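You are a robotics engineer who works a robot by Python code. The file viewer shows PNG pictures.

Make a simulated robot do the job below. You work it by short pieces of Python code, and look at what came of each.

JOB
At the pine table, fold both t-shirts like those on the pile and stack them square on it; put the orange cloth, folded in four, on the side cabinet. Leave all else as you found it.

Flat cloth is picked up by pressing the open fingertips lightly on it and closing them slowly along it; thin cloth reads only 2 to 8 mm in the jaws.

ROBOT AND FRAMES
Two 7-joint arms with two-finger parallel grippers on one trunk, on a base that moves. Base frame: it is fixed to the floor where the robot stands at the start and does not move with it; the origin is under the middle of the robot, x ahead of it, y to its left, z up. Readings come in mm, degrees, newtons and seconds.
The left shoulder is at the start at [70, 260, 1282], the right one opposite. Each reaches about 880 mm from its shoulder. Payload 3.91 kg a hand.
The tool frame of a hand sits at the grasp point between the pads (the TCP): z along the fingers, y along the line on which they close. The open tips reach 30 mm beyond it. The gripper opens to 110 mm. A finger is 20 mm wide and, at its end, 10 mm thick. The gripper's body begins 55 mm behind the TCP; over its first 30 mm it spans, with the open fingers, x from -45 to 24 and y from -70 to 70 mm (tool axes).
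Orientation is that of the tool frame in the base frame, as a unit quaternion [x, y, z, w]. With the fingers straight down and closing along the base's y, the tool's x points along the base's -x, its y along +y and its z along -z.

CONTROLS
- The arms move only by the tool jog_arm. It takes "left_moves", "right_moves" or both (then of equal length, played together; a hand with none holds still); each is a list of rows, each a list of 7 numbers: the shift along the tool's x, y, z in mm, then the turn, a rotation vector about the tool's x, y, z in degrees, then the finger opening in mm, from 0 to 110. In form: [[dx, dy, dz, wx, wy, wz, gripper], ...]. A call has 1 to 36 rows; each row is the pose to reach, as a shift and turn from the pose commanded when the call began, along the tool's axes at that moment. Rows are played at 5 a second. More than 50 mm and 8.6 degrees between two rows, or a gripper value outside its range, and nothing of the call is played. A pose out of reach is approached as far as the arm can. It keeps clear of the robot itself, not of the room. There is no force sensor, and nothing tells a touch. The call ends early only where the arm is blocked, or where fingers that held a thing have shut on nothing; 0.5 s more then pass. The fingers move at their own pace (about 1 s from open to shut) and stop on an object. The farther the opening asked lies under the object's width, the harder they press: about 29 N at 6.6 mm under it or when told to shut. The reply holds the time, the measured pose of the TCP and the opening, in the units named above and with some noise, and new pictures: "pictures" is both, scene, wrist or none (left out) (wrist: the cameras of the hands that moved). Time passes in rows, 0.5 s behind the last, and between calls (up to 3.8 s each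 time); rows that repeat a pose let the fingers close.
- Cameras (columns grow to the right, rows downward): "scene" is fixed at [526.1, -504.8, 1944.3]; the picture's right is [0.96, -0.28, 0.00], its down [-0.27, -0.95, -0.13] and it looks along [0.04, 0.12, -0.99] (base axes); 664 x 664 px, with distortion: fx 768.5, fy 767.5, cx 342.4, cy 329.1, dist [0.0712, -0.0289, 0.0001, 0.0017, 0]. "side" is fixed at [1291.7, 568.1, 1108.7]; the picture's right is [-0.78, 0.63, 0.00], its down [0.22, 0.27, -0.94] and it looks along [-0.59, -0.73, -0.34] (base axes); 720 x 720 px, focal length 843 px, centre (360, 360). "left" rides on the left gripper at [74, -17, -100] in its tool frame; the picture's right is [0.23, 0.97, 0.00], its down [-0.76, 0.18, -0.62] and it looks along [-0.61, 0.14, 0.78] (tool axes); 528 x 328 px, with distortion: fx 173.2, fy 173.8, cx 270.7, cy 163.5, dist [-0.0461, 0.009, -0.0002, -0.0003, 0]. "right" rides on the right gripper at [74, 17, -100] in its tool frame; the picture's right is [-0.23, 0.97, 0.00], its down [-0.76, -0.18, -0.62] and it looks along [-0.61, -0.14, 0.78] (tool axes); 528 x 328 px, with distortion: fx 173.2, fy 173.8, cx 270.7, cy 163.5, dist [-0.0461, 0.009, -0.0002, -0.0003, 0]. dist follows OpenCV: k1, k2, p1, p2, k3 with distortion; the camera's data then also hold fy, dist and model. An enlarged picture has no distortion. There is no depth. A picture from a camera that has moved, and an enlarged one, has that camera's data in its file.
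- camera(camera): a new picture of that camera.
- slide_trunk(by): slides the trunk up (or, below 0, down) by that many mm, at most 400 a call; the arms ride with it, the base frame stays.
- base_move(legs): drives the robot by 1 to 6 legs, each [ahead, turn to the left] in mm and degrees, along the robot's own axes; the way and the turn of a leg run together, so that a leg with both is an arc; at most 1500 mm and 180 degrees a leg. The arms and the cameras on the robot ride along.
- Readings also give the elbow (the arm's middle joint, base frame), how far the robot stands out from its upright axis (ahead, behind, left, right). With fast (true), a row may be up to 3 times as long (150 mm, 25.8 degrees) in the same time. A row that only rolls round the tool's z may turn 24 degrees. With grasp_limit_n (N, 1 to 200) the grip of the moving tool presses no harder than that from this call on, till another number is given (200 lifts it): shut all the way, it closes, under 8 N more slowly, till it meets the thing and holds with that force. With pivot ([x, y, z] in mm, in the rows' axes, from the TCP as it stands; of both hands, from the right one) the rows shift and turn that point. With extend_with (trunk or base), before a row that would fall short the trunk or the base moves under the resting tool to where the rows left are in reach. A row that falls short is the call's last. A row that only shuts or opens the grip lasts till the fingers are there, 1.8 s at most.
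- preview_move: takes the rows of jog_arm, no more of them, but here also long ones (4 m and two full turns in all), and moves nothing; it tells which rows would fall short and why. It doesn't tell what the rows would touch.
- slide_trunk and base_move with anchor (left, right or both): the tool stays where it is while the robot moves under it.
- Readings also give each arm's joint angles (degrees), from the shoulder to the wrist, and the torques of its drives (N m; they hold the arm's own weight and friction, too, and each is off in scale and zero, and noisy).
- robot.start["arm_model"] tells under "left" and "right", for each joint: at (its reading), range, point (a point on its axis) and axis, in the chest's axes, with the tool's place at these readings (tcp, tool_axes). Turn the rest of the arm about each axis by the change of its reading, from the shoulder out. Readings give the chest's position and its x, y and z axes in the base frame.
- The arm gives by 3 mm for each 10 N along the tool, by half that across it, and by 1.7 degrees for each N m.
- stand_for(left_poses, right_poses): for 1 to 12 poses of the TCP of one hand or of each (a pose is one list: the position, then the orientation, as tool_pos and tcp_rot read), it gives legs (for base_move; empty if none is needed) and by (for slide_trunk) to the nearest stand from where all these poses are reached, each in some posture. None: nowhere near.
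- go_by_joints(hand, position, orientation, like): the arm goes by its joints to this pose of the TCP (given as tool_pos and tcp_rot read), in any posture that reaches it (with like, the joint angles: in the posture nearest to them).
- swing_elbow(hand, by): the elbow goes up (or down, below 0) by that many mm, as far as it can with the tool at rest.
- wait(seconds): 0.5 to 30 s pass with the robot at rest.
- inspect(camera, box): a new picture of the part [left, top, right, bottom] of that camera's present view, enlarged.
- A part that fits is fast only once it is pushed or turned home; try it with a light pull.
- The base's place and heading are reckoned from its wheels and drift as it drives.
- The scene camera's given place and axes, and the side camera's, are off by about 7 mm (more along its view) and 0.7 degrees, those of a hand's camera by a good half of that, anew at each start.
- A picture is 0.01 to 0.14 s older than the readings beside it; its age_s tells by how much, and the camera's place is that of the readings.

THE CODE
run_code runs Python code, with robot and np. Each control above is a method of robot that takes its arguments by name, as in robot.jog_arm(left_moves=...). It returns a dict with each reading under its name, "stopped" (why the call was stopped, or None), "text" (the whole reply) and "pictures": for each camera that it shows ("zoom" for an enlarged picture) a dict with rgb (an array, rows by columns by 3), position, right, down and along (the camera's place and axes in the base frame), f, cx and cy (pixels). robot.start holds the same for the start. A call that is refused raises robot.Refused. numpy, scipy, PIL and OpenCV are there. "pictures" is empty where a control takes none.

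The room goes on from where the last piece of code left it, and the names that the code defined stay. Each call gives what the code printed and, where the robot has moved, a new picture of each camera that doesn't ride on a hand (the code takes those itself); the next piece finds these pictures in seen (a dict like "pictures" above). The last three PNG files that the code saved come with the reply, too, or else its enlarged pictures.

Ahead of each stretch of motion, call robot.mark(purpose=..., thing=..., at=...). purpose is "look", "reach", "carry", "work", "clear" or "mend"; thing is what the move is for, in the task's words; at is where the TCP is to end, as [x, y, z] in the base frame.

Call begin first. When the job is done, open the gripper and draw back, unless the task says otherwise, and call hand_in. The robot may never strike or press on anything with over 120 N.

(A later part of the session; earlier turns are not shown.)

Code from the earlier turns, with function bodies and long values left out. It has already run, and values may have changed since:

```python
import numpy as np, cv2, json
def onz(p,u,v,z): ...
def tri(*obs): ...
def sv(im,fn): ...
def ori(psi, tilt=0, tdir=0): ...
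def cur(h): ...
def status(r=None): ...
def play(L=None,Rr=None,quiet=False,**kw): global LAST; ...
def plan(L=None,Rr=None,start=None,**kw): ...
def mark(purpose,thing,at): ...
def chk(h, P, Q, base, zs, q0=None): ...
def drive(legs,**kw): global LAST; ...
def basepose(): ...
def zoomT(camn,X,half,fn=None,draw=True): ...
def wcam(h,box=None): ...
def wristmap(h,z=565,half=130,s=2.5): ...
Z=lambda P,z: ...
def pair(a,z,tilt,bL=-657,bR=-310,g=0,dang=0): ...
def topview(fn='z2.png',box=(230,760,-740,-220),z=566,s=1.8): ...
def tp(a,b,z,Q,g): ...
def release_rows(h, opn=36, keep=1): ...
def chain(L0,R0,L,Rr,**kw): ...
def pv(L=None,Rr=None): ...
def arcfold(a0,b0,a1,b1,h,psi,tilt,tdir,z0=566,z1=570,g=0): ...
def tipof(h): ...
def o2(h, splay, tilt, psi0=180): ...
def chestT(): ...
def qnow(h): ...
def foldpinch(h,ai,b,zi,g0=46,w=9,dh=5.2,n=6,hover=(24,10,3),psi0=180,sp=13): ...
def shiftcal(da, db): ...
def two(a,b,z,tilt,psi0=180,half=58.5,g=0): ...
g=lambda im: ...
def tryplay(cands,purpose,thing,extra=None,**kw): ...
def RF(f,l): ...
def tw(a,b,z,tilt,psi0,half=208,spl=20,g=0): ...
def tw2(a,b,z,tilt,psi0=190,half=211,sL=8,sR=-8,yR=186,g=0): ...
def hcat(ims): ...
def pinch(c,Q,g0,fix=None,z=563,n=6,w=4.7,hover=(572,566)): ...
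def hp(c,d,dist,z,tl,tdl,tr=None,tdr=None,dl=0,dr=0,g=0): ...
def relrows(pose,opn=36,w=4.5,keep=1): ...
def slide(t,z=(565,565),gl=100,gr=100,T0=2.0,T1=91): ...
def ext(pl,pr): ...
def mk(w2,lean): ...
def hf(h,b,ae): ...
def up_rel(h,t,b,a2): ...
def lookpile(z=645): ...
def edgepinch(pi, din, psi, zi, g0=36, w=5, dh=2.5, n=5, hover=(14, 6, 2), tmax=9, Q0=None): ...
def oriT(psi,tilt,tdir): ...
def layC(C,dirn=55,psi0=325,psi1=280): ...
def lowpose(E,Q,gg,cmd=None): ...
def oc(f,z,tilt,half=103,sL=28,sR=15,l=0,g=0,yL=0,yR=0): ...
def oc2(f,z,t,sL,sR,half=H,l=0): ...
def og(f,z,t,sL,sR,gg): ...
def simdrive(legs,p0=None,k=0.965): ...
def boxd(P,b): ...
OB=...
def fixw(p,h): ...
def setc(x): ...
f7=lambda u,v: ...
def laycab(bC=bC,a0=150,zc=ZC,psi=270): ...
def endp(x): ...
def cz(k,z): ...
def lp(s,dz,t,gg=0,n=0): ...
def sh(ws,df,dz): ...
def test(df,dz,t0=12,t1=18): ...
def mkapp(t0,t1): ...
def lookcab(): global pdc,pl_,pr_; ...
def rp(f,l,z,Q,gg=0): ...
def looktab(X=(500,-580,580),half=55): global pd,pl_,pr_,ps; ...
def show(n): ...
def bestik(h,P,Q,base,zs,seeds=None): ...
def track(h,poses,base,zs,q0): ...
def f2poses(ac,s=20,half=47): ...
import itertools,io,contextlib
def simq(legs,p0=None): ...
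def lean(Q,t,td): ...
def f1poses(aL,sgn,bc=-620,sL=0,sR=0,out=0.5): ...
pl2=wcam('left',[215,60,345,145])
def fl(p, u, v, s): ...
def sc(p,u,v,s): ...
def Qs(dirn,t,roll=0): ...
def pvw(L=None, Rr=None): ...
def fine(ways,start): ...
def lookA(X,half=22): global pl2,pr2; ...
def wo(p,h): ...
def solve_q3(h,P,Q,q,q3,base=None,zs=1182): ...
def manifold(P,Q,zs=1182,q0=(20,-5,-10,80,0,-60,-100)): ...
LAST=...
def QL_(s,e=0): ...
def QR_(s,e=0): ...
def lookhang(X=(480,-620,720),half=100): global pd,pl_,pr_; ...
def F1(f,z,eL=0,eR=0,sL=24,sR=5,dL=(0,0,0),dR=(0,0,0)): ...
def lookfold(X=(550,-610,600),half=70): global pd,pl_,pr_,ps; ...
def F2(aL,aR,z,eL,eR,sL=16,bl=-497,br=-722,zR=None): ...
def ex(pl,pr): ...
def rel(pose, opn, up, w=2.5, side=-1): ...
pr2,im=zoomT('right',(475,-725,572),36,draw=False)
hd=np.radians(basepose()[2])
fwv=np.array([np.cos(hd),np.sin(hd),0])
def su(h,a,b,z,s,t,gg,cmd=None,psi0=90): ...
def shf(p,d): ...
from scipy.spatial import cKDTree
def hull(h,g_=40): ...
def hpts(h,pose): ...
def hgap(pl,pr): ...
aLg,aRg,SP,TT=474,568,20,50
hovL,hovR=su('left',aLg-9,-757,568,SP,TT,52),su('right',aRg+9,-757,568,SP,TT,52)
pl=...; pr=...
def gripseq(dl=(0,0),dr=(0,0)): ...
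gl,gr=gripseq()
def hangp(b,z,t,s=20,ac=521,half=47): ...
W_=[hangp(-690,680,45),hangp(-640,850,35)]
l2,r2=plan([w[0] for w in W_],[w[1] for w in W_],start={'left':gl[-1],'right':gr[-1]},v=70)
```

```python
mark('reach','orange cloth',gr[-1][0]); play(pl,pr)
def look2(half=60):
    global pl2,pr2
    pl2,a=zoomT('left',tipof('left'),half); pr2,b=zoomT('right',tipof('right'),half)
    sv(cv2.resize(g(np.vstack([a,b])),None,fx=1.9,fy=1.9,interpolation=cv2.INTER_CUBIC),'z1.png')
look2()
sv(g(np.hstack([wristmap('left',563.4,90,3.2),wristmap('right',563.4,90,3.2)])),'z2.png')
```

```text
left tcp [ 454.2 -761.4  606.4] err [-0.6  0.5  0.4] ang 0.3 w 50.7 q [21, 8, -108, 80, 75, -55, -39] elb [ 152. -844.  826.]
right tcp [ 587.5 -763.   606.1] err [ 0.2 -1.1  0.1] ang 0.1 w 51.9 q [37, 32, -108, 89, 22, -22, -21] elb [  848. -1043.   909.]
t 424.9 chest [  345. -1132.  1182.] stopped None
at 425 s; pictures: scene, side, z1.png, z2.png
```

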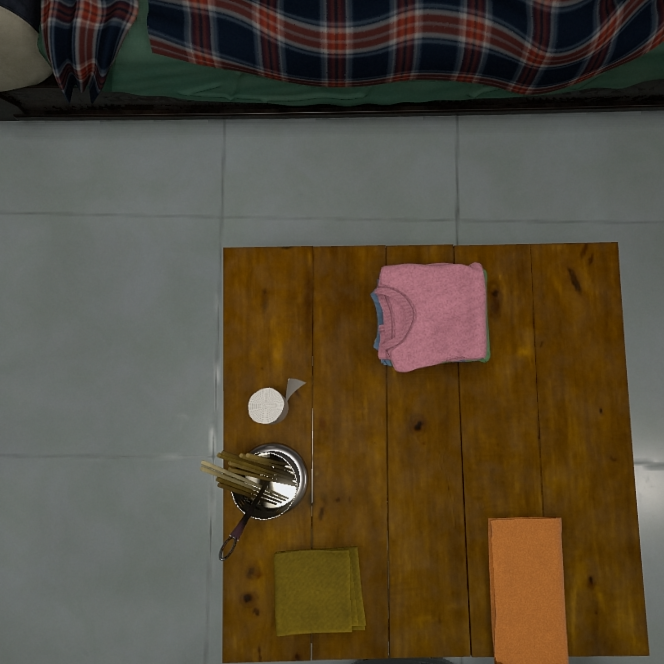

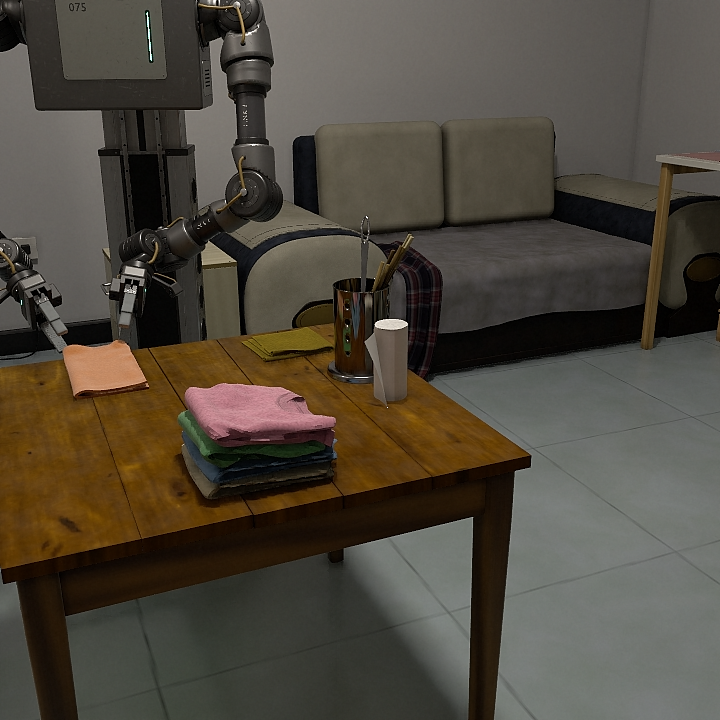

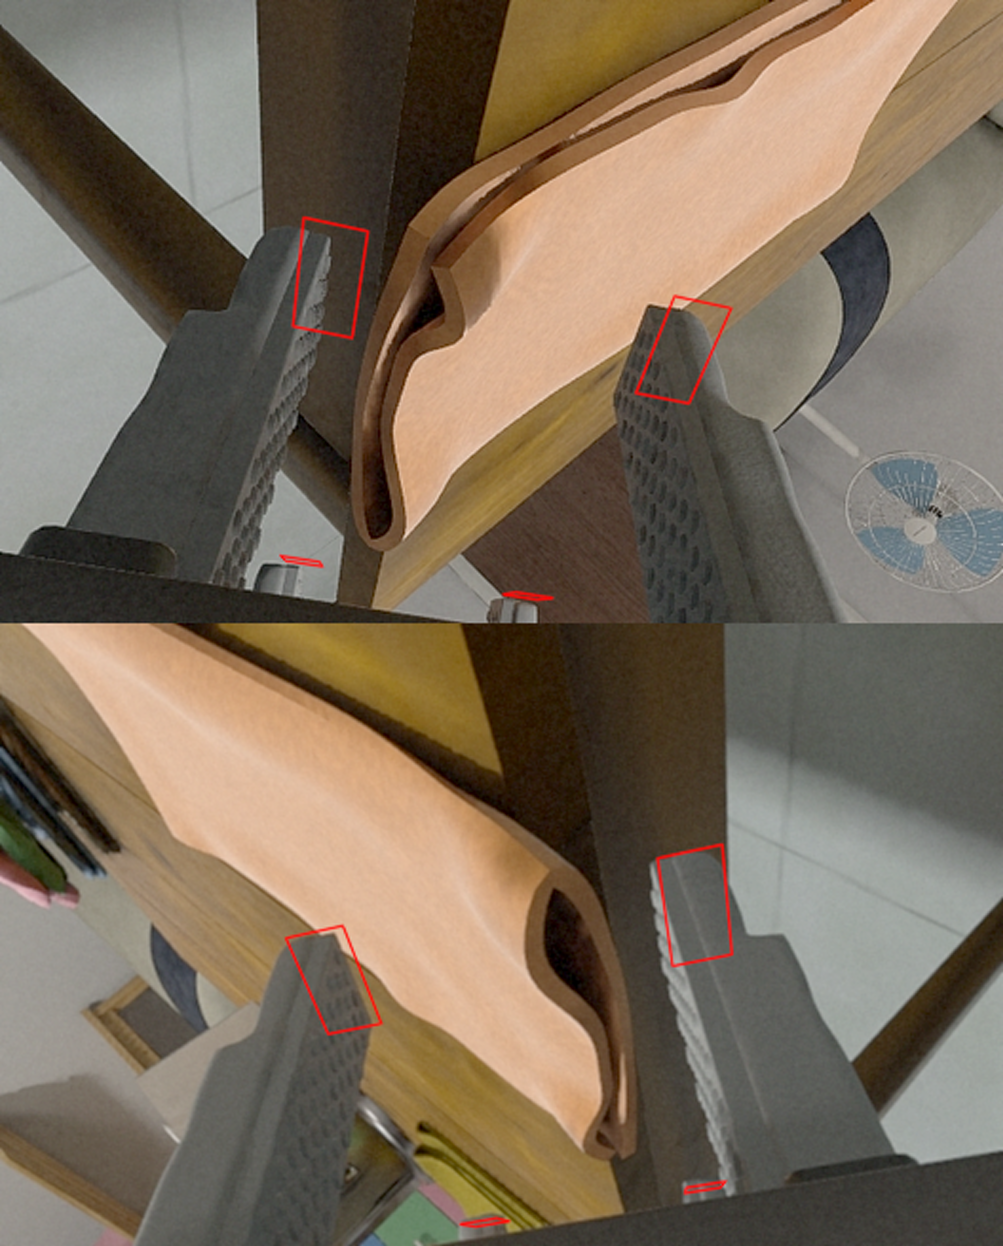

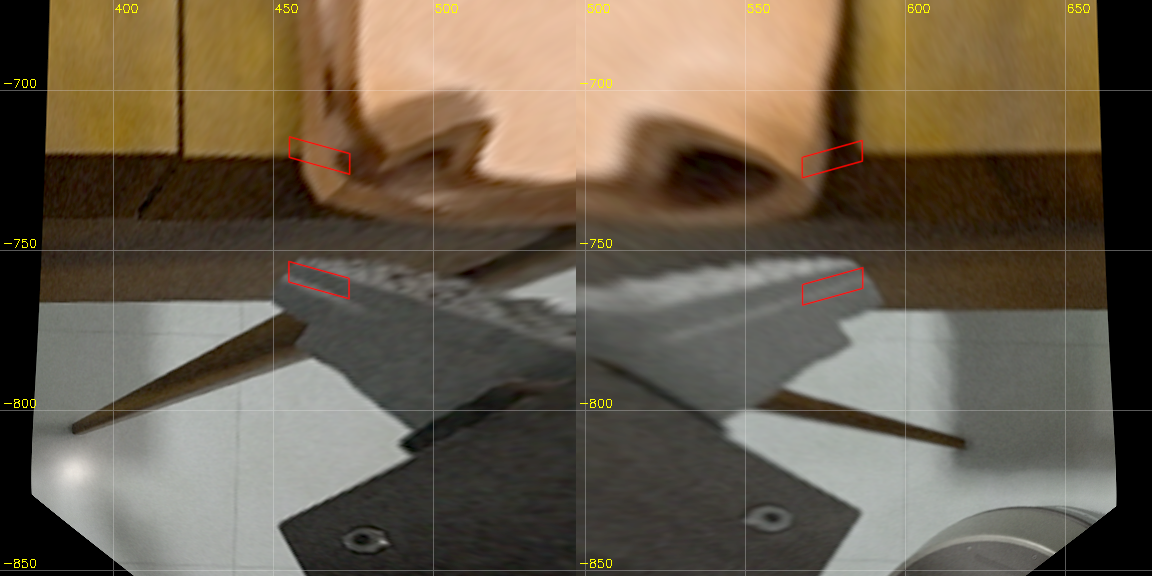

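```python
plw,prw=wo(pl2,'left'),wo(pr2,'right'); H0=pl2['rgb'].shape[0]*1.9
print('C bottom',tri(sc(plw,410,226,1.9),sc(prw,636,1152-H0,1.9)),'C top',tri(sc(plw,432,237,1.9),sc(prw,620,1158-H0,1.9)))
print('B top',tri(sc(plw,449,267,1.9),sc(prw,601,1158-H0,1.9)))
print('loop',tri(sc(plw,388,550,1.9),sc(prw,553,868-H0,1.9)))
print('loop top',tri(sc(plw,402,505,1.9),sc(prw,526,935-H0,1.9)),'hump',tri(sc(plw,462,330,1.9),sc(prw,583,1140-H0,1.9)))
for z in (561,563.4,566):
    print(z,'edge L',[onz(*sc(plw,u,v,1.9),z).round(1)[:2] for u,v in ((505,2),(476,160))],'edge R',[onz(*sc(prw,u,v-H0,1.9),z).round(1)[:2] for u,v in ((466,628),(499,770))])
```

```text
C bottom (array([ 461.8, -737.8,  566.3]), [0.4, 0.4]) C top (array([ 462.1, -735.9,  570.4]), [0.0, 0.0])
B top (array([ 467. , -734.1,  574.7]), [0.5, 0.5])
loop (array([ 582. , -737.9,  574.7]), [3.2, 3.2])
loop top (array([ 562.3, -731.6,  575.5]), [0.3, 0.3]) hump (array([ 481.7, -732.5,  578.7]), [0.5, 0.5])
561 edge L [array([ 429.5, -717.9]), array([ 462. , -715.8])] edge R [array([ 611.7, -717.2]), array([ 583.3, -715.5])]
563.4 edge L [array([ 427.1, -721.1]), array([ 458.6, -719. ])] edge R [array([ 614.2, -720.8]), array([ 586.7, -719.1])]
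566 edge L [array([ 424.4, -724.6]), array([ 454.8, -722.6])] edge R [array([ 616.9, -724.6]), array([ 590.4, -723. ])]
at 425 s; pictures: none, as the robot has not moved
```

```python
aRg=569
gl,gr=gripseq((0,-3),(0,-3))
for o_,h,a in ((gl,'left',aLg),(gr,'right',aRg)):
    o_+=[su(h,a,-723,564,SP,TT,22),su(h,a,-722.5,565,SP,TT,13),su(h,a,-722.5,565,SP,TT,6,0),su(h,a,-722.5,565,SP,TT,6,0)]
tryplay([(gl,gr)],'reach','orange cloth'); look2(50)
```

```text
0 9 every row is in reach
left tcp [ 463.4 -741.5  587.3] err [-0.3  0.7  1.9] ang 0.5 w 5.9 q [21, 8, -105, 74, 65, -52, -30] elb [ 156. -842.  826.]
right tcp [ 579.4 -742.   587.4] err [0.1 0.2 2. ] ang 0.9 w 5.1 q [37, 28, -108, 82, 22, -18, -19] elb [  827. -1029.   898.]
t 427.3 chest [  345. -1133.  1183.] stopped None
at 427 s; pictures: scene, side, z1.png
```

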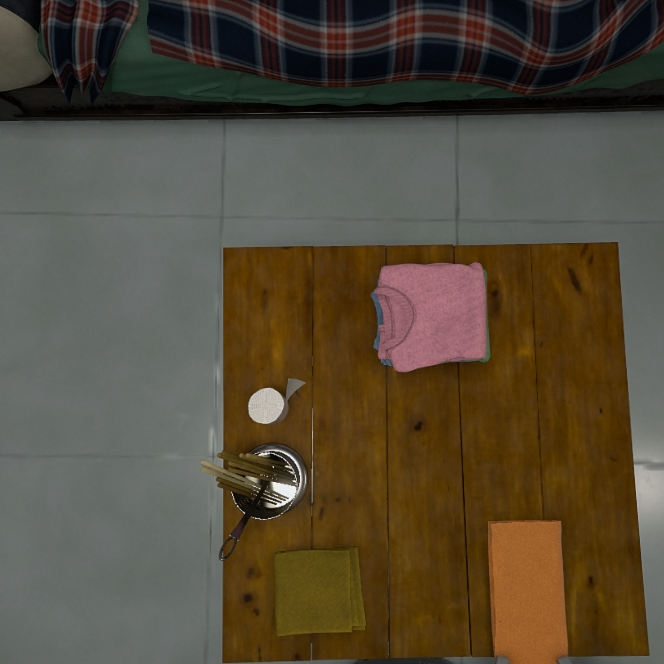

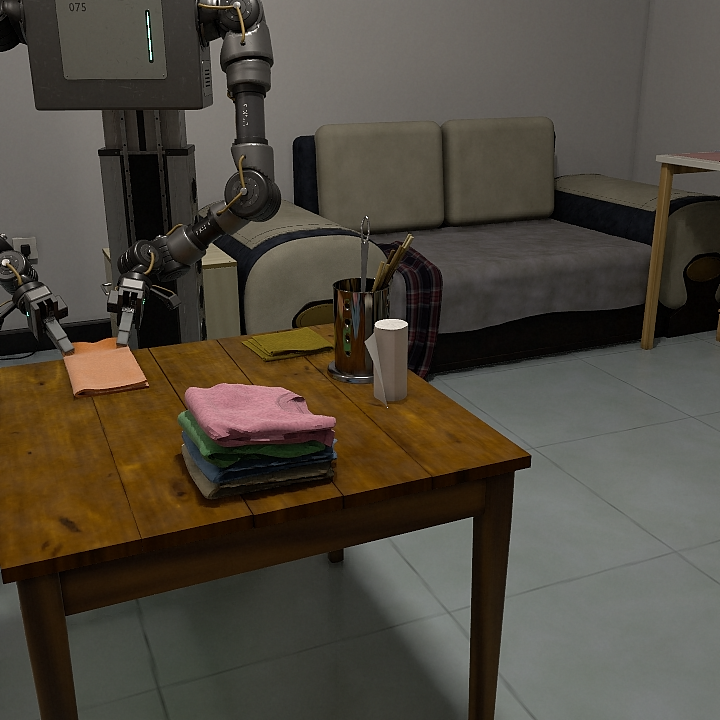

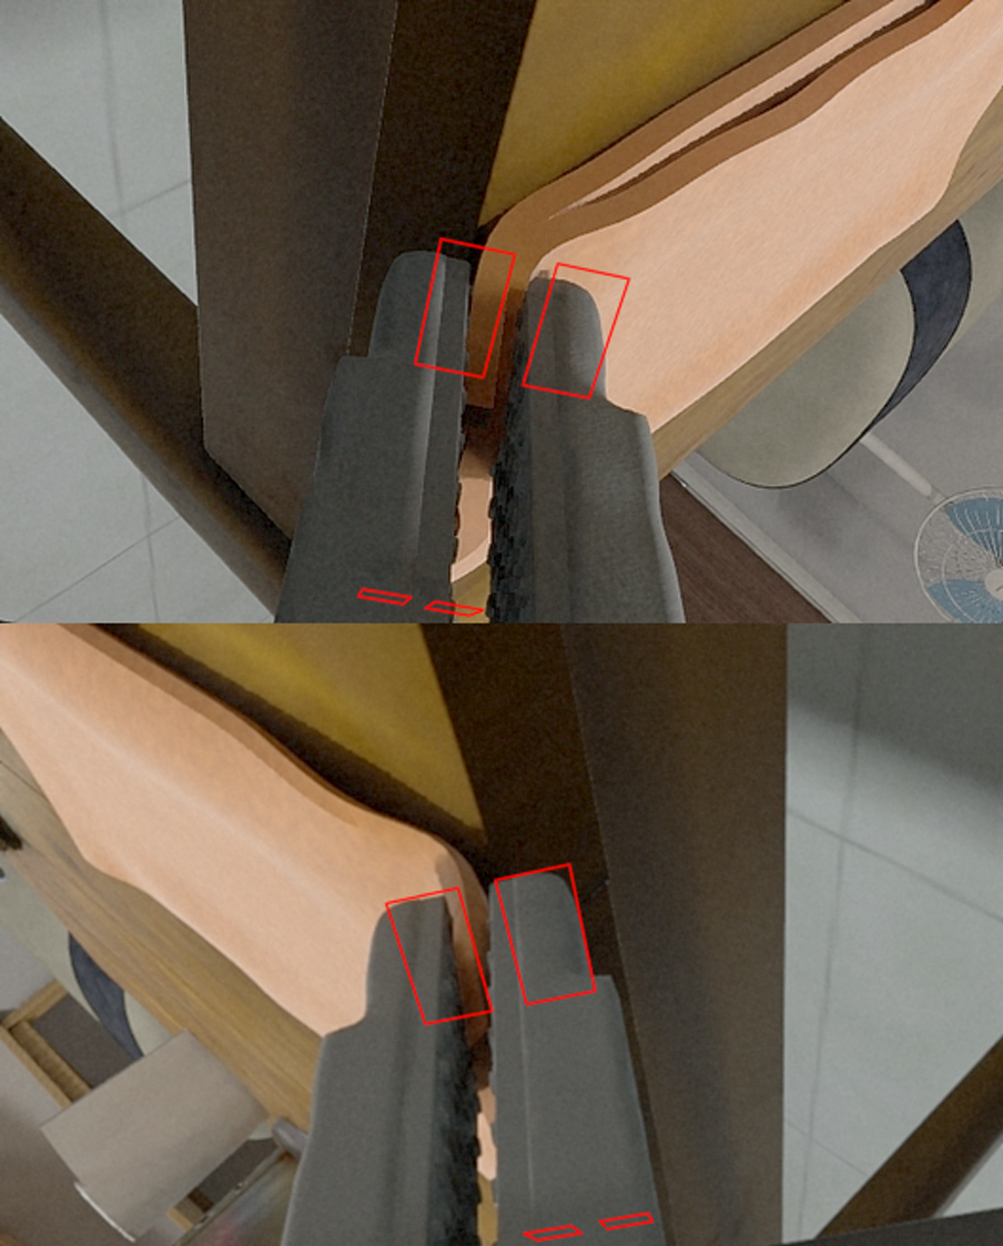

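```python
cands=[]
for t2,b2 in ((40,-640),(45,-640),(35,-640),(40,-670)):
    W_=[hangp(-708,620,50,ac=521.5,half=47.7),hangp(-675,730,46,ac=521.5,half=48),hangp(b2,842,t2,ac=521.5,half=48)]
    cands.append(plan([w[0] for w in W_],[w[1] for w in W_],v=lambda s:32 if s<2.4 else 20))
tryplay(cands,'carry','orange cloth')
lookhang((521,-620,720),100)
ps,im=zoomT('scene',(521,-610,700),70,draw=False); sv(cv2.resize(g(im),None,fx=1.2,fy=1.2,interpolation=cv2.INTER_CUBIC),'z2.png')
```

```text
0 12 every row is in reach
left tcp [ 462.8 -657.6  864.4] err [-0.4  0.5  0.8] ang 0.5 w 5.1 q [35, 21, -68, 124, 11, -97, -15] elb [ 110. -729.  892.]
right tcp [ 580.2 -659.4  863.9] err [ 0.5 -1.3  0.3] ang 0.3 w 4.7 q [74, 31, -96, 113, -37, -34, 32] elb [ 890. -921. 1089.]
t 432.1 chest [  345. -1132.  1183.] stopped None
at 433 s; pictures: scene, side, z3.png, z1.png, z2.png
```

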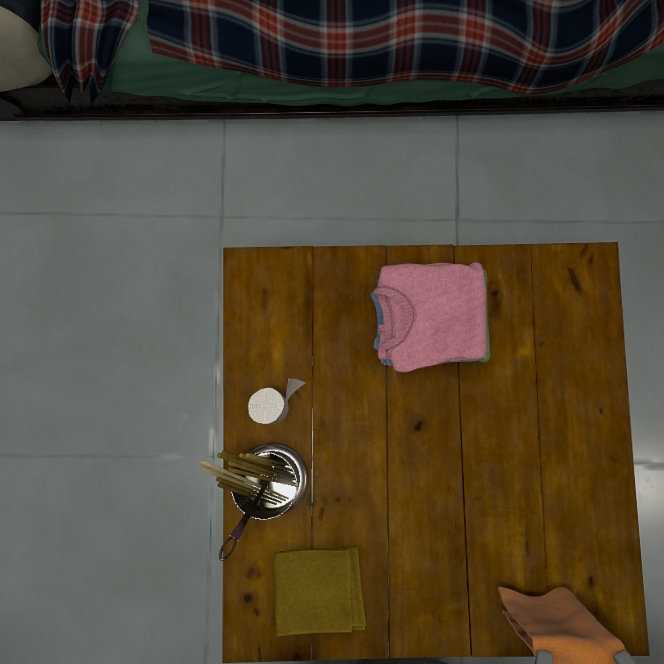

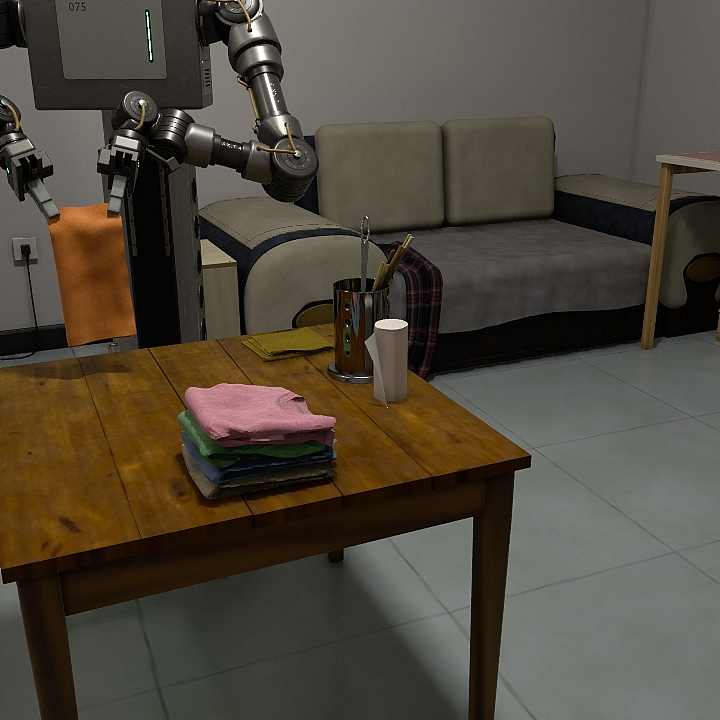

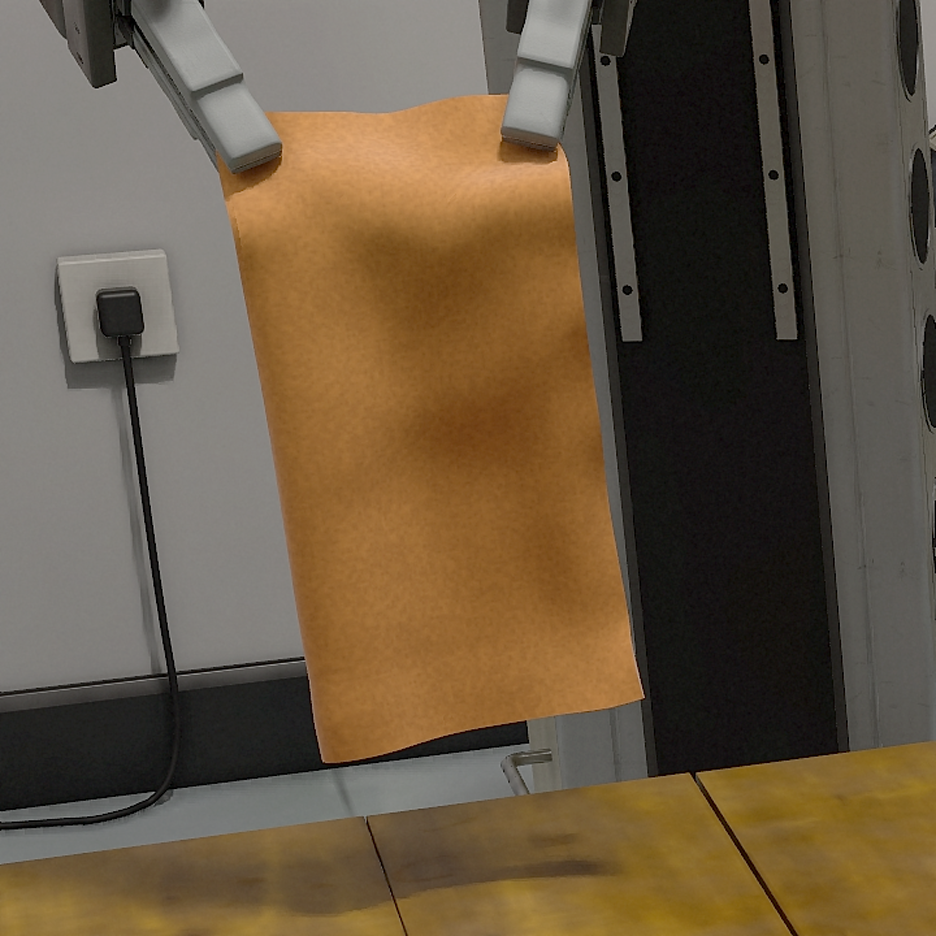

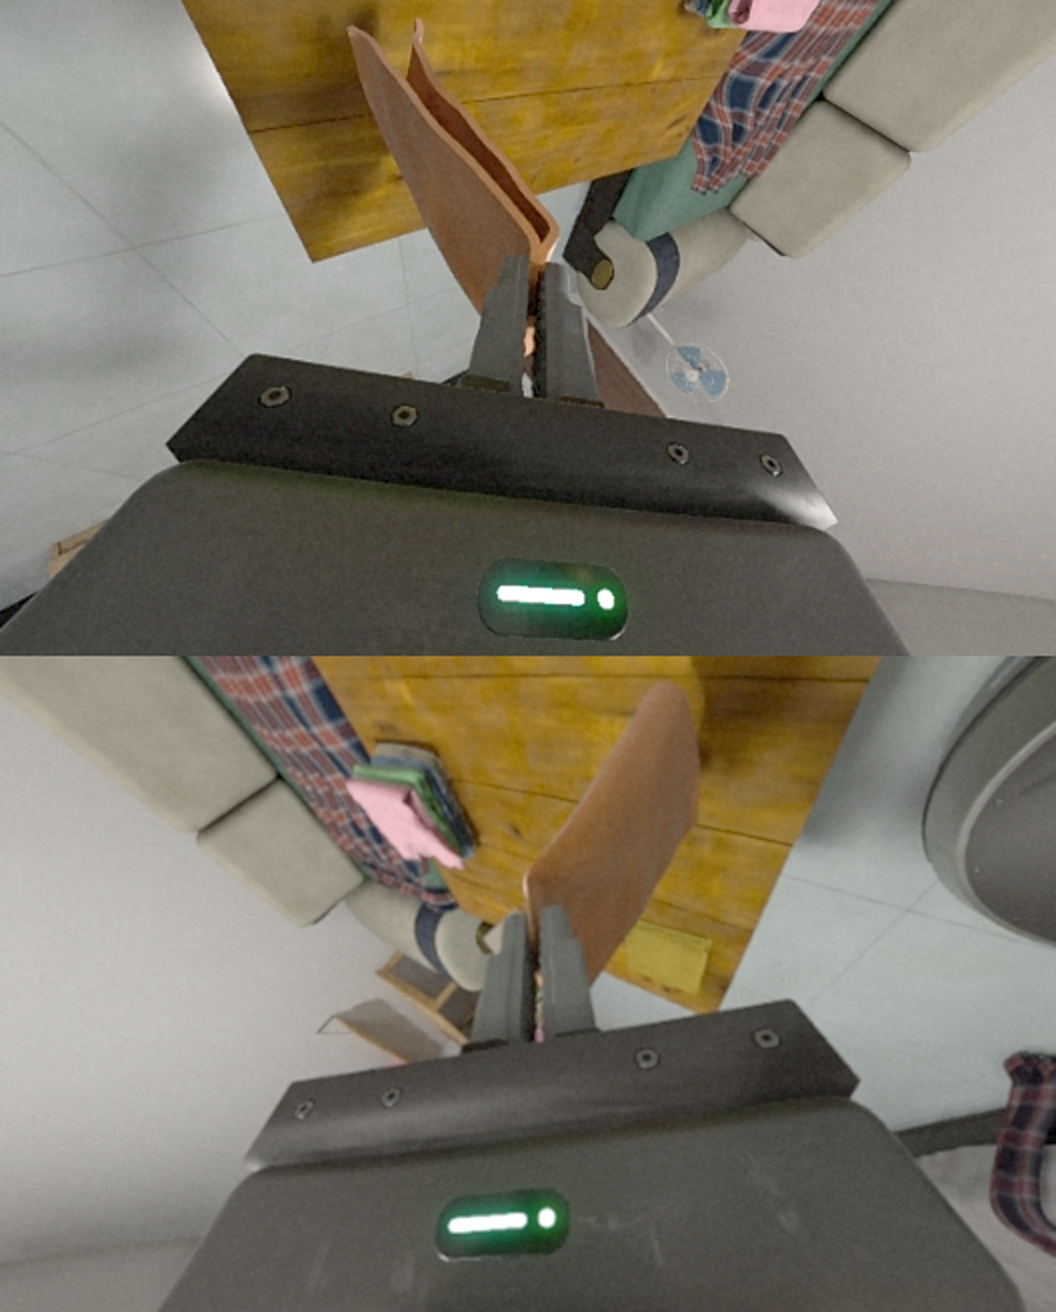

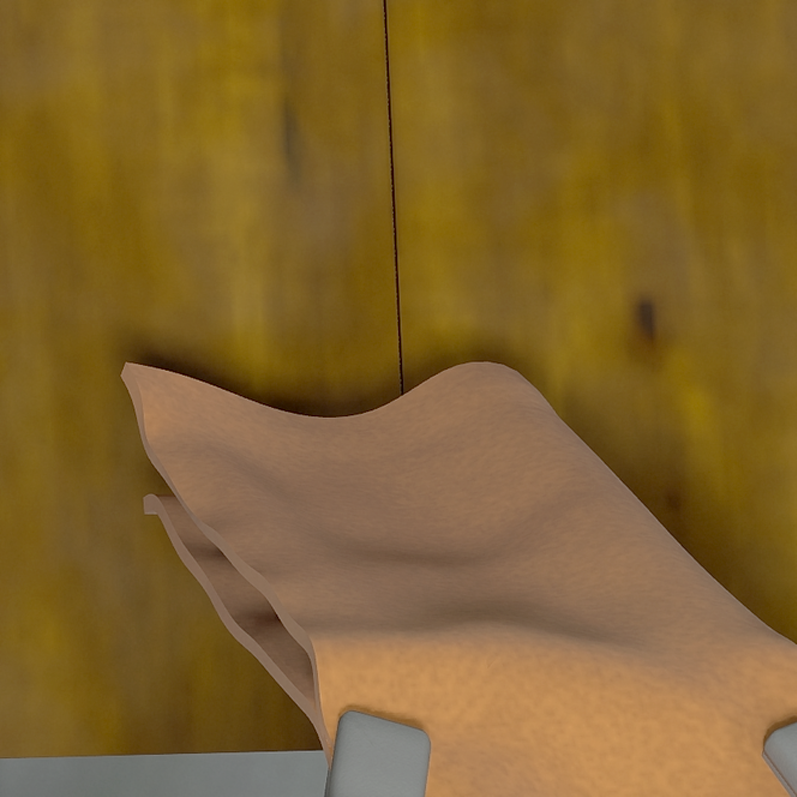

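```python
def manif(h,P,Q,zs,q0,q3s):
    q=np.array(q0,float)
    for q3 in q3s:
        q,e,ez=solve_q3(h,P,Q,q,q3,zs=zs); print('   ',q.round().astype(int).tolist(),round(ez),round(e,1))
qn=LAST['left_joint angles']
print('now'); manif('left',*cur('left')[:2],1183,qn,range(-68,-140,-8))
for zs in (1260,1330):
    q,e,m,el=chk('left',*cur('left')[:2],basepose(),zs,qn); print(zs,q.round()); manif('left',*cur('left')[:2],zs,q,range(int(q[2]),-140,-10))
def pair(f,l,z,t,yaw,s=20,half=48):
    a,b=RF(f,l); p0=basepose()[2]+yaw; n=np.array([-np.sin(np.radians(p0)),np.cos(np.radians(p0))])
    return tp(a+n[0]*half,b+n[1]*half,z,o2('left',s,t,p0),0),tp(a-n[0]*half,b-n[1]*half,z,o2('right',s,t,p0),0)
for f,z,t,yaw in ((430,842,40,21),(430,842,40,10),(430,842,50,10),(450,842,45,0)):
    w=pair(f,0,z,t,yaw); pl,pr=plan([w[0]],[w[1]]); print(f,z,t,yaw,pv(pl,pr)[:160])
```

```text
now
    [35, 20, -68, 124, 12, -97, -16] 891 0.0
    [40, 22, -76, 124, 23, -97, -19] 910 0.0
    [45, 22, -84, 124, 34, -97, -22] 929 0.0
    [50, 22, -92, 123, 44, -98, -25] 950 0.0
    [55, 21, -100, 123, 54, -98, -28] 971 0.0
    [60, 19, -108, 123, 65, -99, -30] 993 0.0
    [65, 17, -116, 122, 75, -100, -32] 1017 0.0
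    [70, 14, -124, 122, 86, -102, -34] 1041 0.0
    [75, 10, -132, 121, 96, -103, -35] 1066 0.0
1260 [ 37.  24. -76. 115.  -4. -85.   8.]
    [37, 24, -76, 115, -5, -85, 9] 979 0.0
    [40, 24, -86, 115, 25, -85, -13] 985 0.0
    [42, 20, -96, 113, 61, -86, -39] 987 0.0
    [47, 13, -106, 109, 102, -88, -70] 998 0.0
    [53, 10, -116, 107, 113, -92, -71] 1024 0.0
    [59, 7, -126, 106, 120, -96, -67] 1052 0.0
    [65, 3, -136, 105, 126, -100, -62] 1079 0.0
1330 [ 31.  21. -85. 104.  38. -73. -26.]
    [30, 21, -84, 104, 39, -73, -28] 1016 0.0
    [40, 23, -94, 105, 20, -75, 0] 1055 0.0
    [55, 21, -104, 105, -18, -75, 48] 1114 0.0
    [65, 15, -114, 104, -39, -72, 79] 1159 0.0
    [72, 8, -124, 103, -47, -69, 98] 1195 0.0
    [78, 1, -134, 103, -49, -65, 113] 1227 0.0
430 842 40 21 every row is in reach
430 842 40 10 every row is in reach
430 842 50 10 every row is in reach
450 842 45 0 right hand would fall short: row 5 (row 5: joint 5 at its end (1 is at the shoulder); short by 6.0 mm and 1.0 degrees; another posture of the arm reaches the la
at 436 s; pictures: scene, side
```

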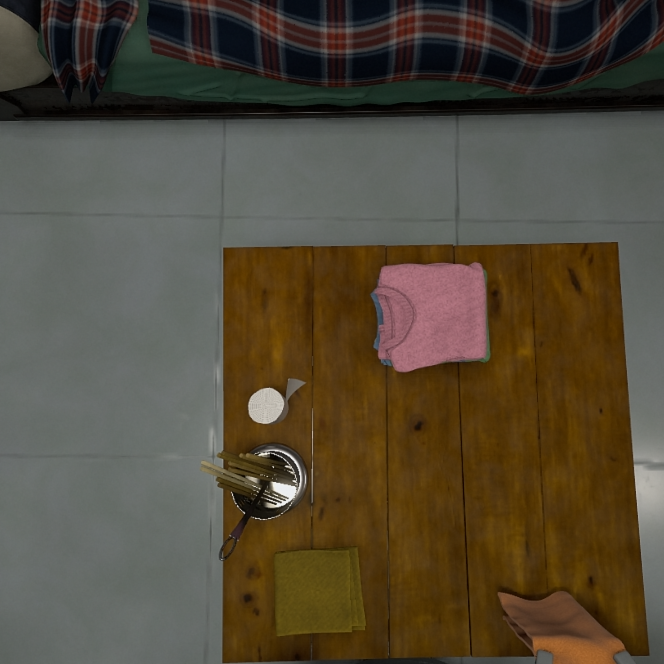

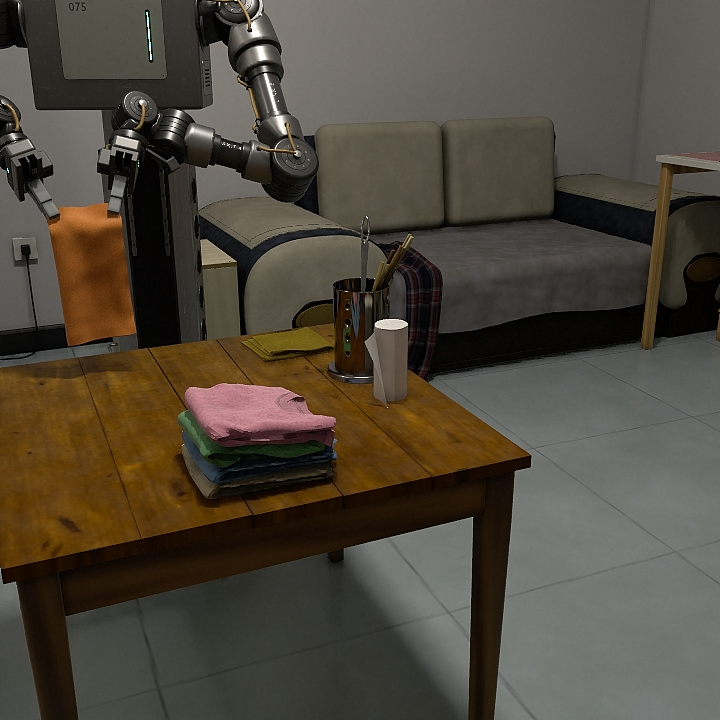

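```python
def cabseq(fE,lE,yaw,t=42,dz=0):
    # lower edge at (fE,lE); u along the lay direction
    c,s=np.cos(np.radians(yaw)),np.sin(np.radians(yaw))
    return [pair(fE+u*c,lE+u*s,499+z+dz,t,yaw) for u,z in ((-45,225),(10,215),(60,170),(100,112),(85,70),(50,38),(15,18))]
for fE,lE,yaw in ((450,-15,21),(480,-15,21),(480,-30,25),(500,-20,21),(450,-20,28)):
    W_=[pair(430,0,842,40,21)]+cabseq(fE,lE,yaw)
    pl,pr=plan([w[0] for w in W_],[w[1] for w in W_],v=30); print(fE,lE,yaw,len(pl),pv(pl,pr)[:220])
for legs in ([[-20,100],[190,0],[0,92]],[[0,90],[200,25],[0,85]]):
    pts=simdrive(legs,k=1.0)
    print({k_:int(boxd(pts,b_).min()-280) for k_,b_ in OB.items()}, int(np.hypot(pts[:,0]+70,pts[:,1]+1365).min()-280))
```

```text
450 -15 21 20 every row is in reach
480 -15 21 20 every row is in reach
480 -30 25 20 every row is in reach
500 -20 21 20 every row is in reach
450 -20 28 20 every row is in reach
  leg -20 100 -> 354 -1150 168.4
  leg 190 0 -> 167 -1112 168.4
  leg 0 92 -> 167 -1112 260.4
{'SE leg': 248, 'NE leg': 815, 'SW leg': 144, 'cab': 164, 'strip': 37, 'fridge': 749} 66
  leg 0 90 -> 345 -1135 158.4
  leg 200 25 -> 149 -1104 183.4
  leg 0 85 -> 149 -1104 268.4
{'SE leg': 247, 'NE leg': 813, 'SW leg': 132, 'cab': 180, 'strip': 34, 'fridge': 767} 61
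at 436 s; pictures: scene, side
```

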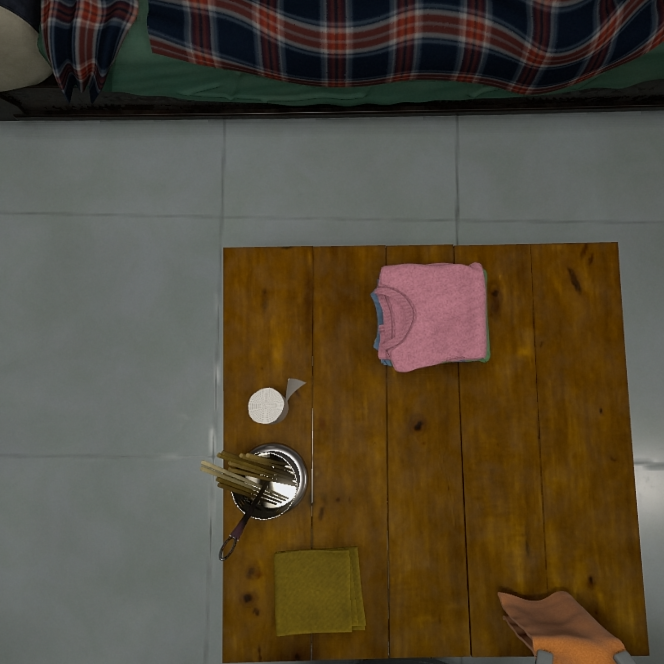

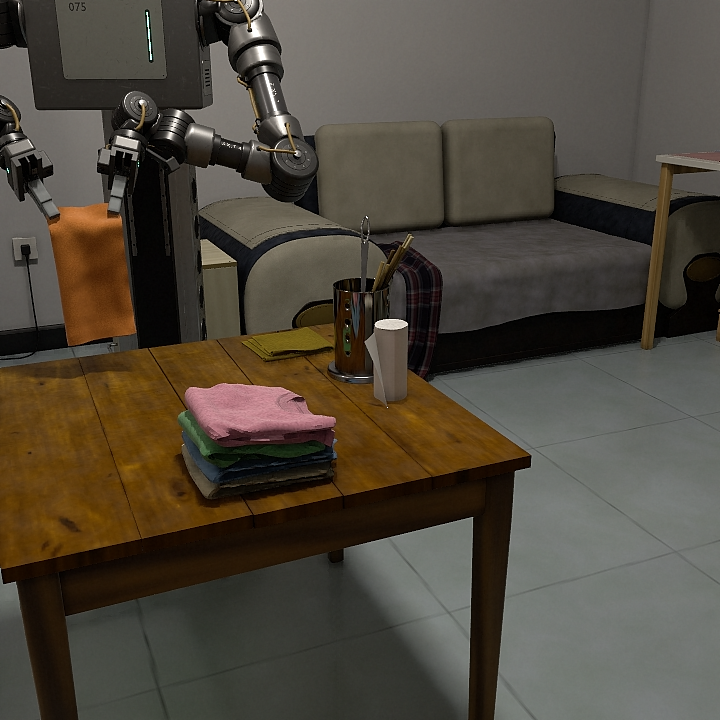

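```python
w=pair(425,-20,846,40,23); pl,pr=plan([w[0]],[w[1]],v=24)
tryplay([(pl,pr)],'carry','orange cloth')
mark('carry','orange cloth',[50,-1545,870]); drive([[0,106],[140,0]]); status()
pl_,pr_=wcam('left'),wcam('right'); sv(cv2.resize(np.vstack([g(pl_['rgb']),g(pr_['rgb'])]),None,fx=2,fy=2,interpolation=cv2.INTER_CUBIC),'z1.png')
```

```text
0 6 left hand would fall short: row 3, 4, 5, 6 (row 3: the arm would meet the robot's body; short by 24.0 mm and 0.0 degrees; the last pose is in reach with the trunk moved b
NOTHING PLAYED
base [  208. -1112.    -5.] 171.43275148434344 stands [560.0, 280.0, 440.0, 500.0] None
left tcp [ -281.3 -1103.3   864.5] err [0. 0. 0.] ang 0.0 w 5.1 q [35, 20, -68, 124, 11, -97, -16] elb [ -133. -1429.   890.]
right tcp [-307.1 -988.9  864.5] err [0. 0. 0.] ang 0.0 w 4.7 q [74, 31, -95, 113, -37, -33, 32] elb [-122. -628. 1089.]
t 441.9 chest [  207. -1111.  1183.] stopped None
at 442 s; pictures: scene, side, z1.png
```

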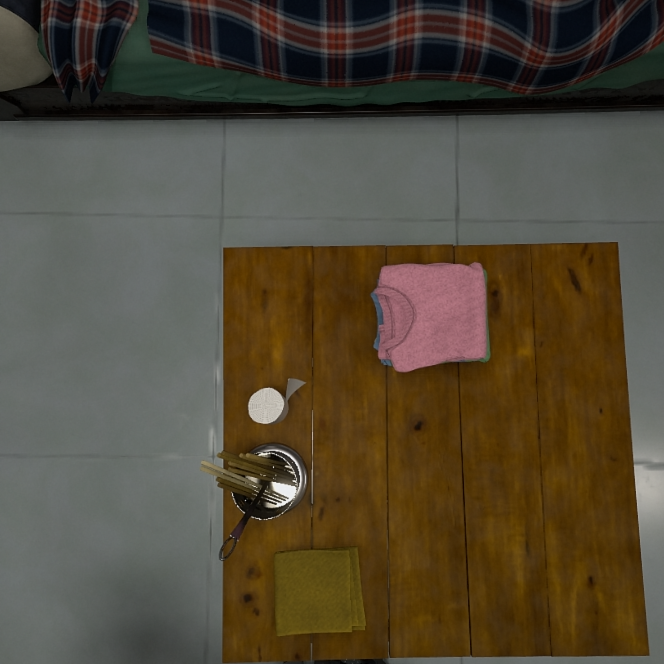

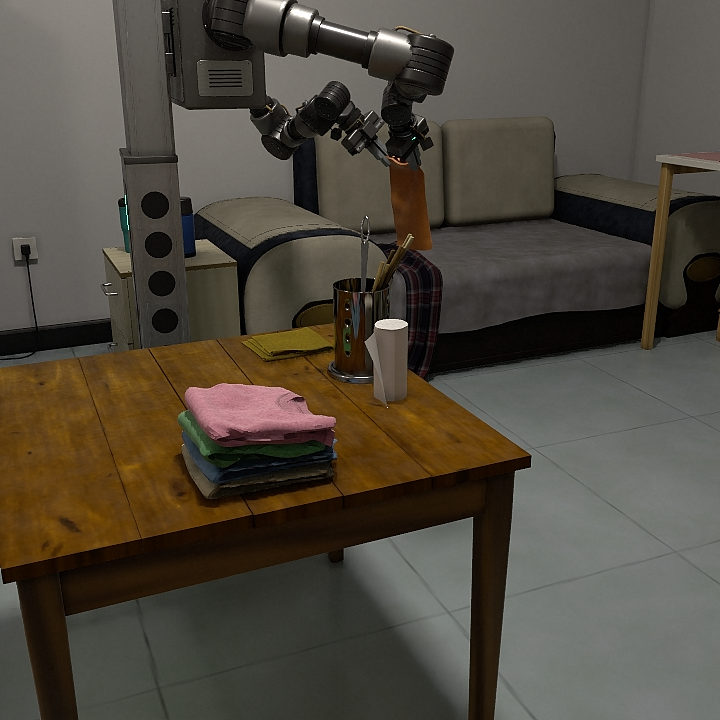

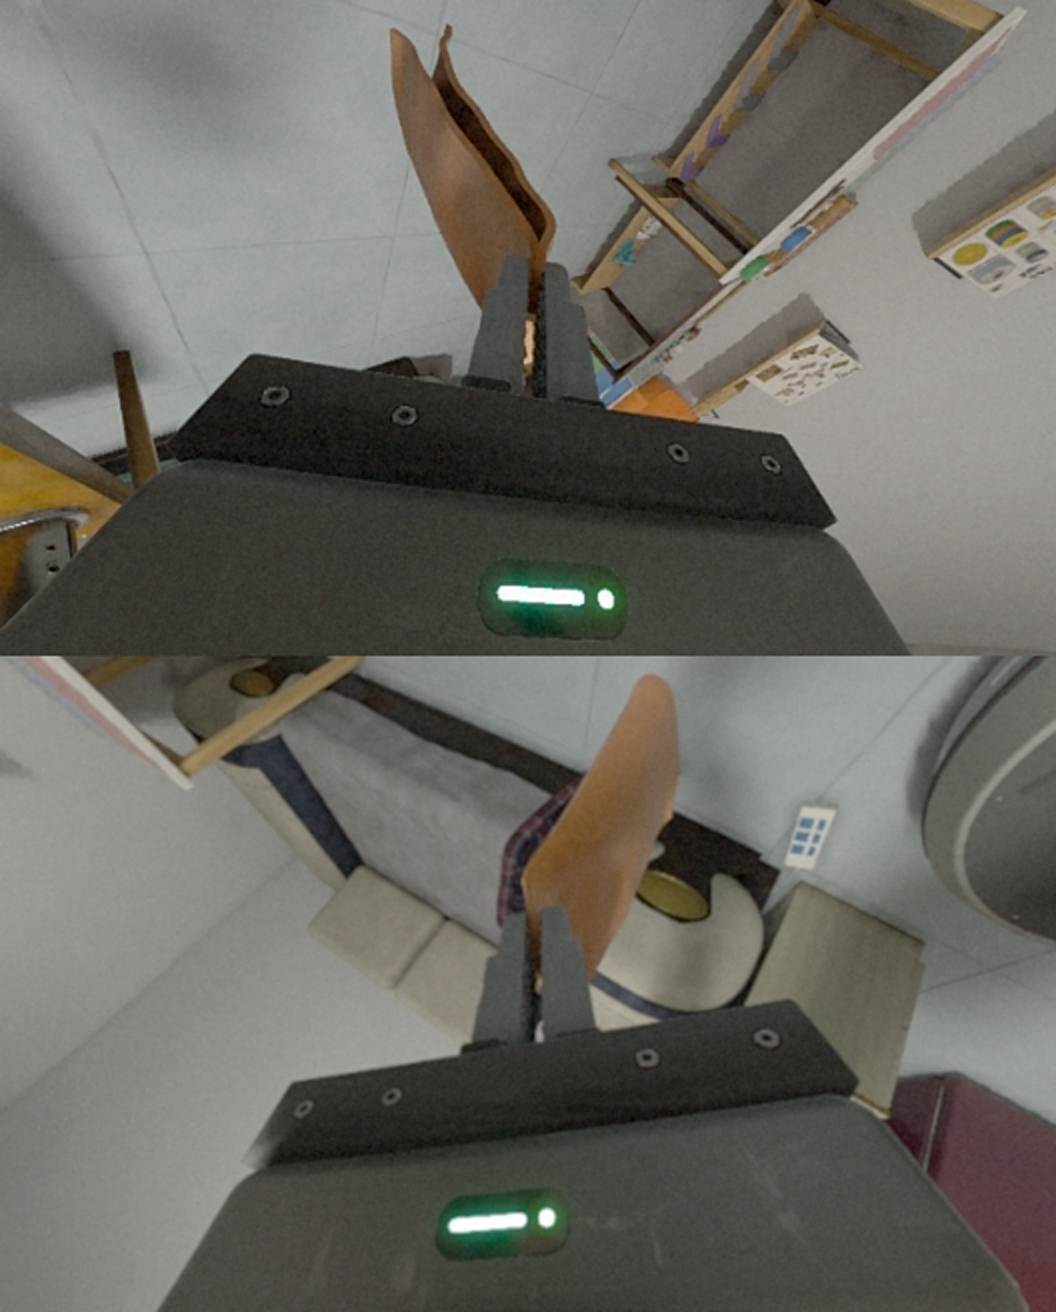

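```python
print('strip',[onz(*sc(pr_,u,v-656,2),25).round(0)[:2] for u,v in ((803,805),(837,810),(815,868),(786,864))])
print('cab floor',[onz(*sc(pr_,u,v-656,2),-3).round(0)[:2] for u,v in ((800,882),(922,942))],'top NE',onz(*sc(pr_,889,1114-656,2),499).round(0))
print('SW leg?',onz(*sc(pl_,122,351,2),-3).round(0))
print(basepose())
pd,im=zoomT('side',(100,-1650,560),75,draw=False); sv(cv2.resize(g(im),None,fx=1.2,fy=1.2,interpolation=cv2.INTER_CUBIC),'z3.png')
for f,l,z,t,yaw in ((430,0,842,40,21),(440,0,842,40,21),(450,-10,842,40,21),(430,0,820,40,21),(440,-15,830,36,21)):
    w=pair(f,l,z,t,yaw); pl,pr=plan([w[0]],[w[1]],v=24); print(f,l,z,t,yaw,pv(pl,pr)[:160])
```

```text
strip [array([ -180., -1428.]), array([ -116., -1411.]), array([  -63., -1559.]), array([ -124., -1583.])]
cab floor [array([  -59., -1639.]), array([  271., -1647.])] top NE [  272. -1612.   499.]
SW leg? [ 96. -33.  -3.]
(np.float64(208.49008174178522), np.float64(-1111.8096073514694), np.float64(171.43275148434344))
430 0 842 40 21 every row is in reach
440 0 842 40 21 every row is in reach
450 -10 842 40 21 left hand would fall short: row 3, 4, 5 (row 3: the arm would meet the robot's body; short by 13.0 mm and 0.0 degrees; the last pose is in reach with the trunk 
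430 0 820 40 21 every row is in reach
440 -15 830 36 21 left hand would fall short: row 3, 4, 5 (row 3: the arm would meet the robot's body; short by 14.0 mm and 1.0 degrees; the last pose is in reach with the trunk
at 445 s; pictures: scene, side, z3.png
```

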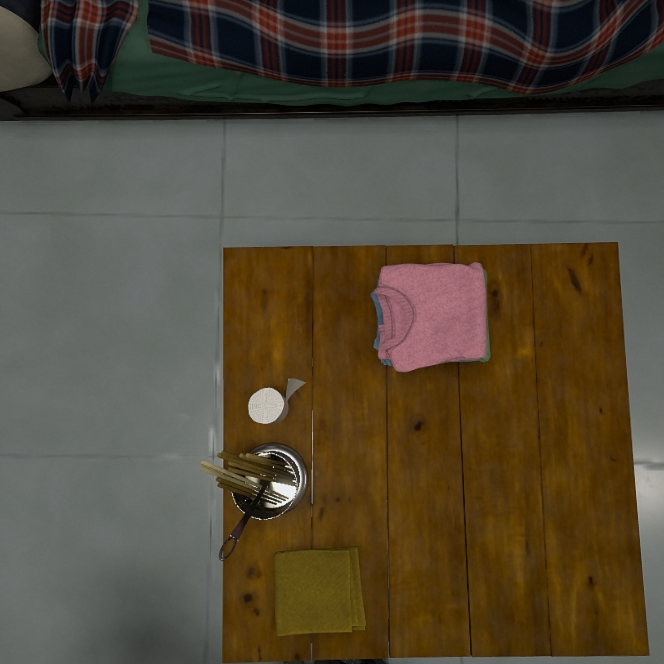

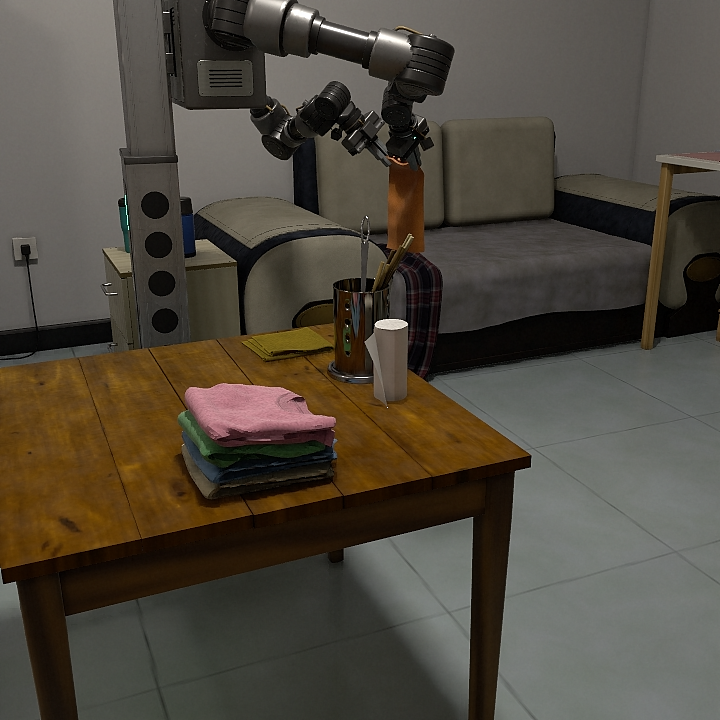

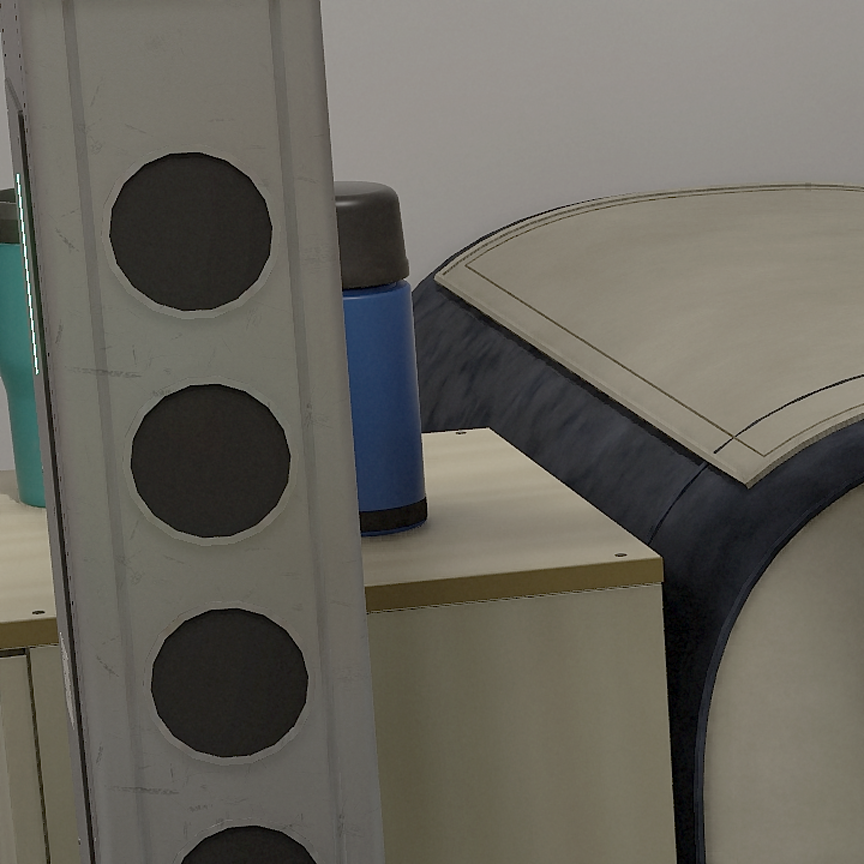

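```python
w=pair(435,0,842,40,21); pl,pr=plan([w[0]],[w[1]],v=24)
pts=simdrive([[108,90]],k=0.965); print('strip gap',int(np.hypot(pts[:,0]+116,pts[:,1]+1411).min()-280))
r=tryplay([(pl,pr)],'carry','orange cloth')
if r is not None and not r['stopped']:
    mark('carry','orange cloth',[40,-1590,865]); drive([[108,90]]); status()
    pl_,pr_=wcam('left'),wcam('right'); sv(cv2.resize(np.vstack([g(pl_['rgb']),g(pr_['rgb'])]),None,fx=2,fy=2,interpolation=cv2.INTER_CUBIC),'z1.png')
```

```text
leg 108 90 -> 128 -1168 258.3
strip gap 64
0 5 every row is in reach
left tcp [ -191.9 -1100.1   863.1] err [-0.5 -0.1 -0.5] ang 0.2 w 5.1 q [67, 15, -120, 134, 34, -108, 13] elb [ -244. -1379.  1022.]
right tcp [-216.7 -986.   863. ] err [-0.2  0.2 -0.6] ang 0.1 w 4.7 q [72, 34, -98, 130, -40, -48, 39] elb [-105. -612. 1077.]
t 447.0 chest [  206. -1111.  1183.] stopped None
base [  132. -1172.    -5.] -98.96724851565656 stands [490.0, 280.0, 410.0, 520.0] None
left tcp [  118.3 -1567.7   863. ] err [0. 0. 0.] ang 0.0 w 4.7 q [67, 15, -119, 134, 34, -108, 13] elb [  398. -1621.  1022.]
right tcp [    4.8 -1592.3   862.9] err [0. 0. 0.] ang 0.0 w 4.7 q [72, 34, -98, 130, -40, -48, 39] elb [ -370. -1478.  1076.]
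t 451.4 chest [  131. -1169.  1183.] stopped None
at 451 s; pictures: scene, side, z1.png
```

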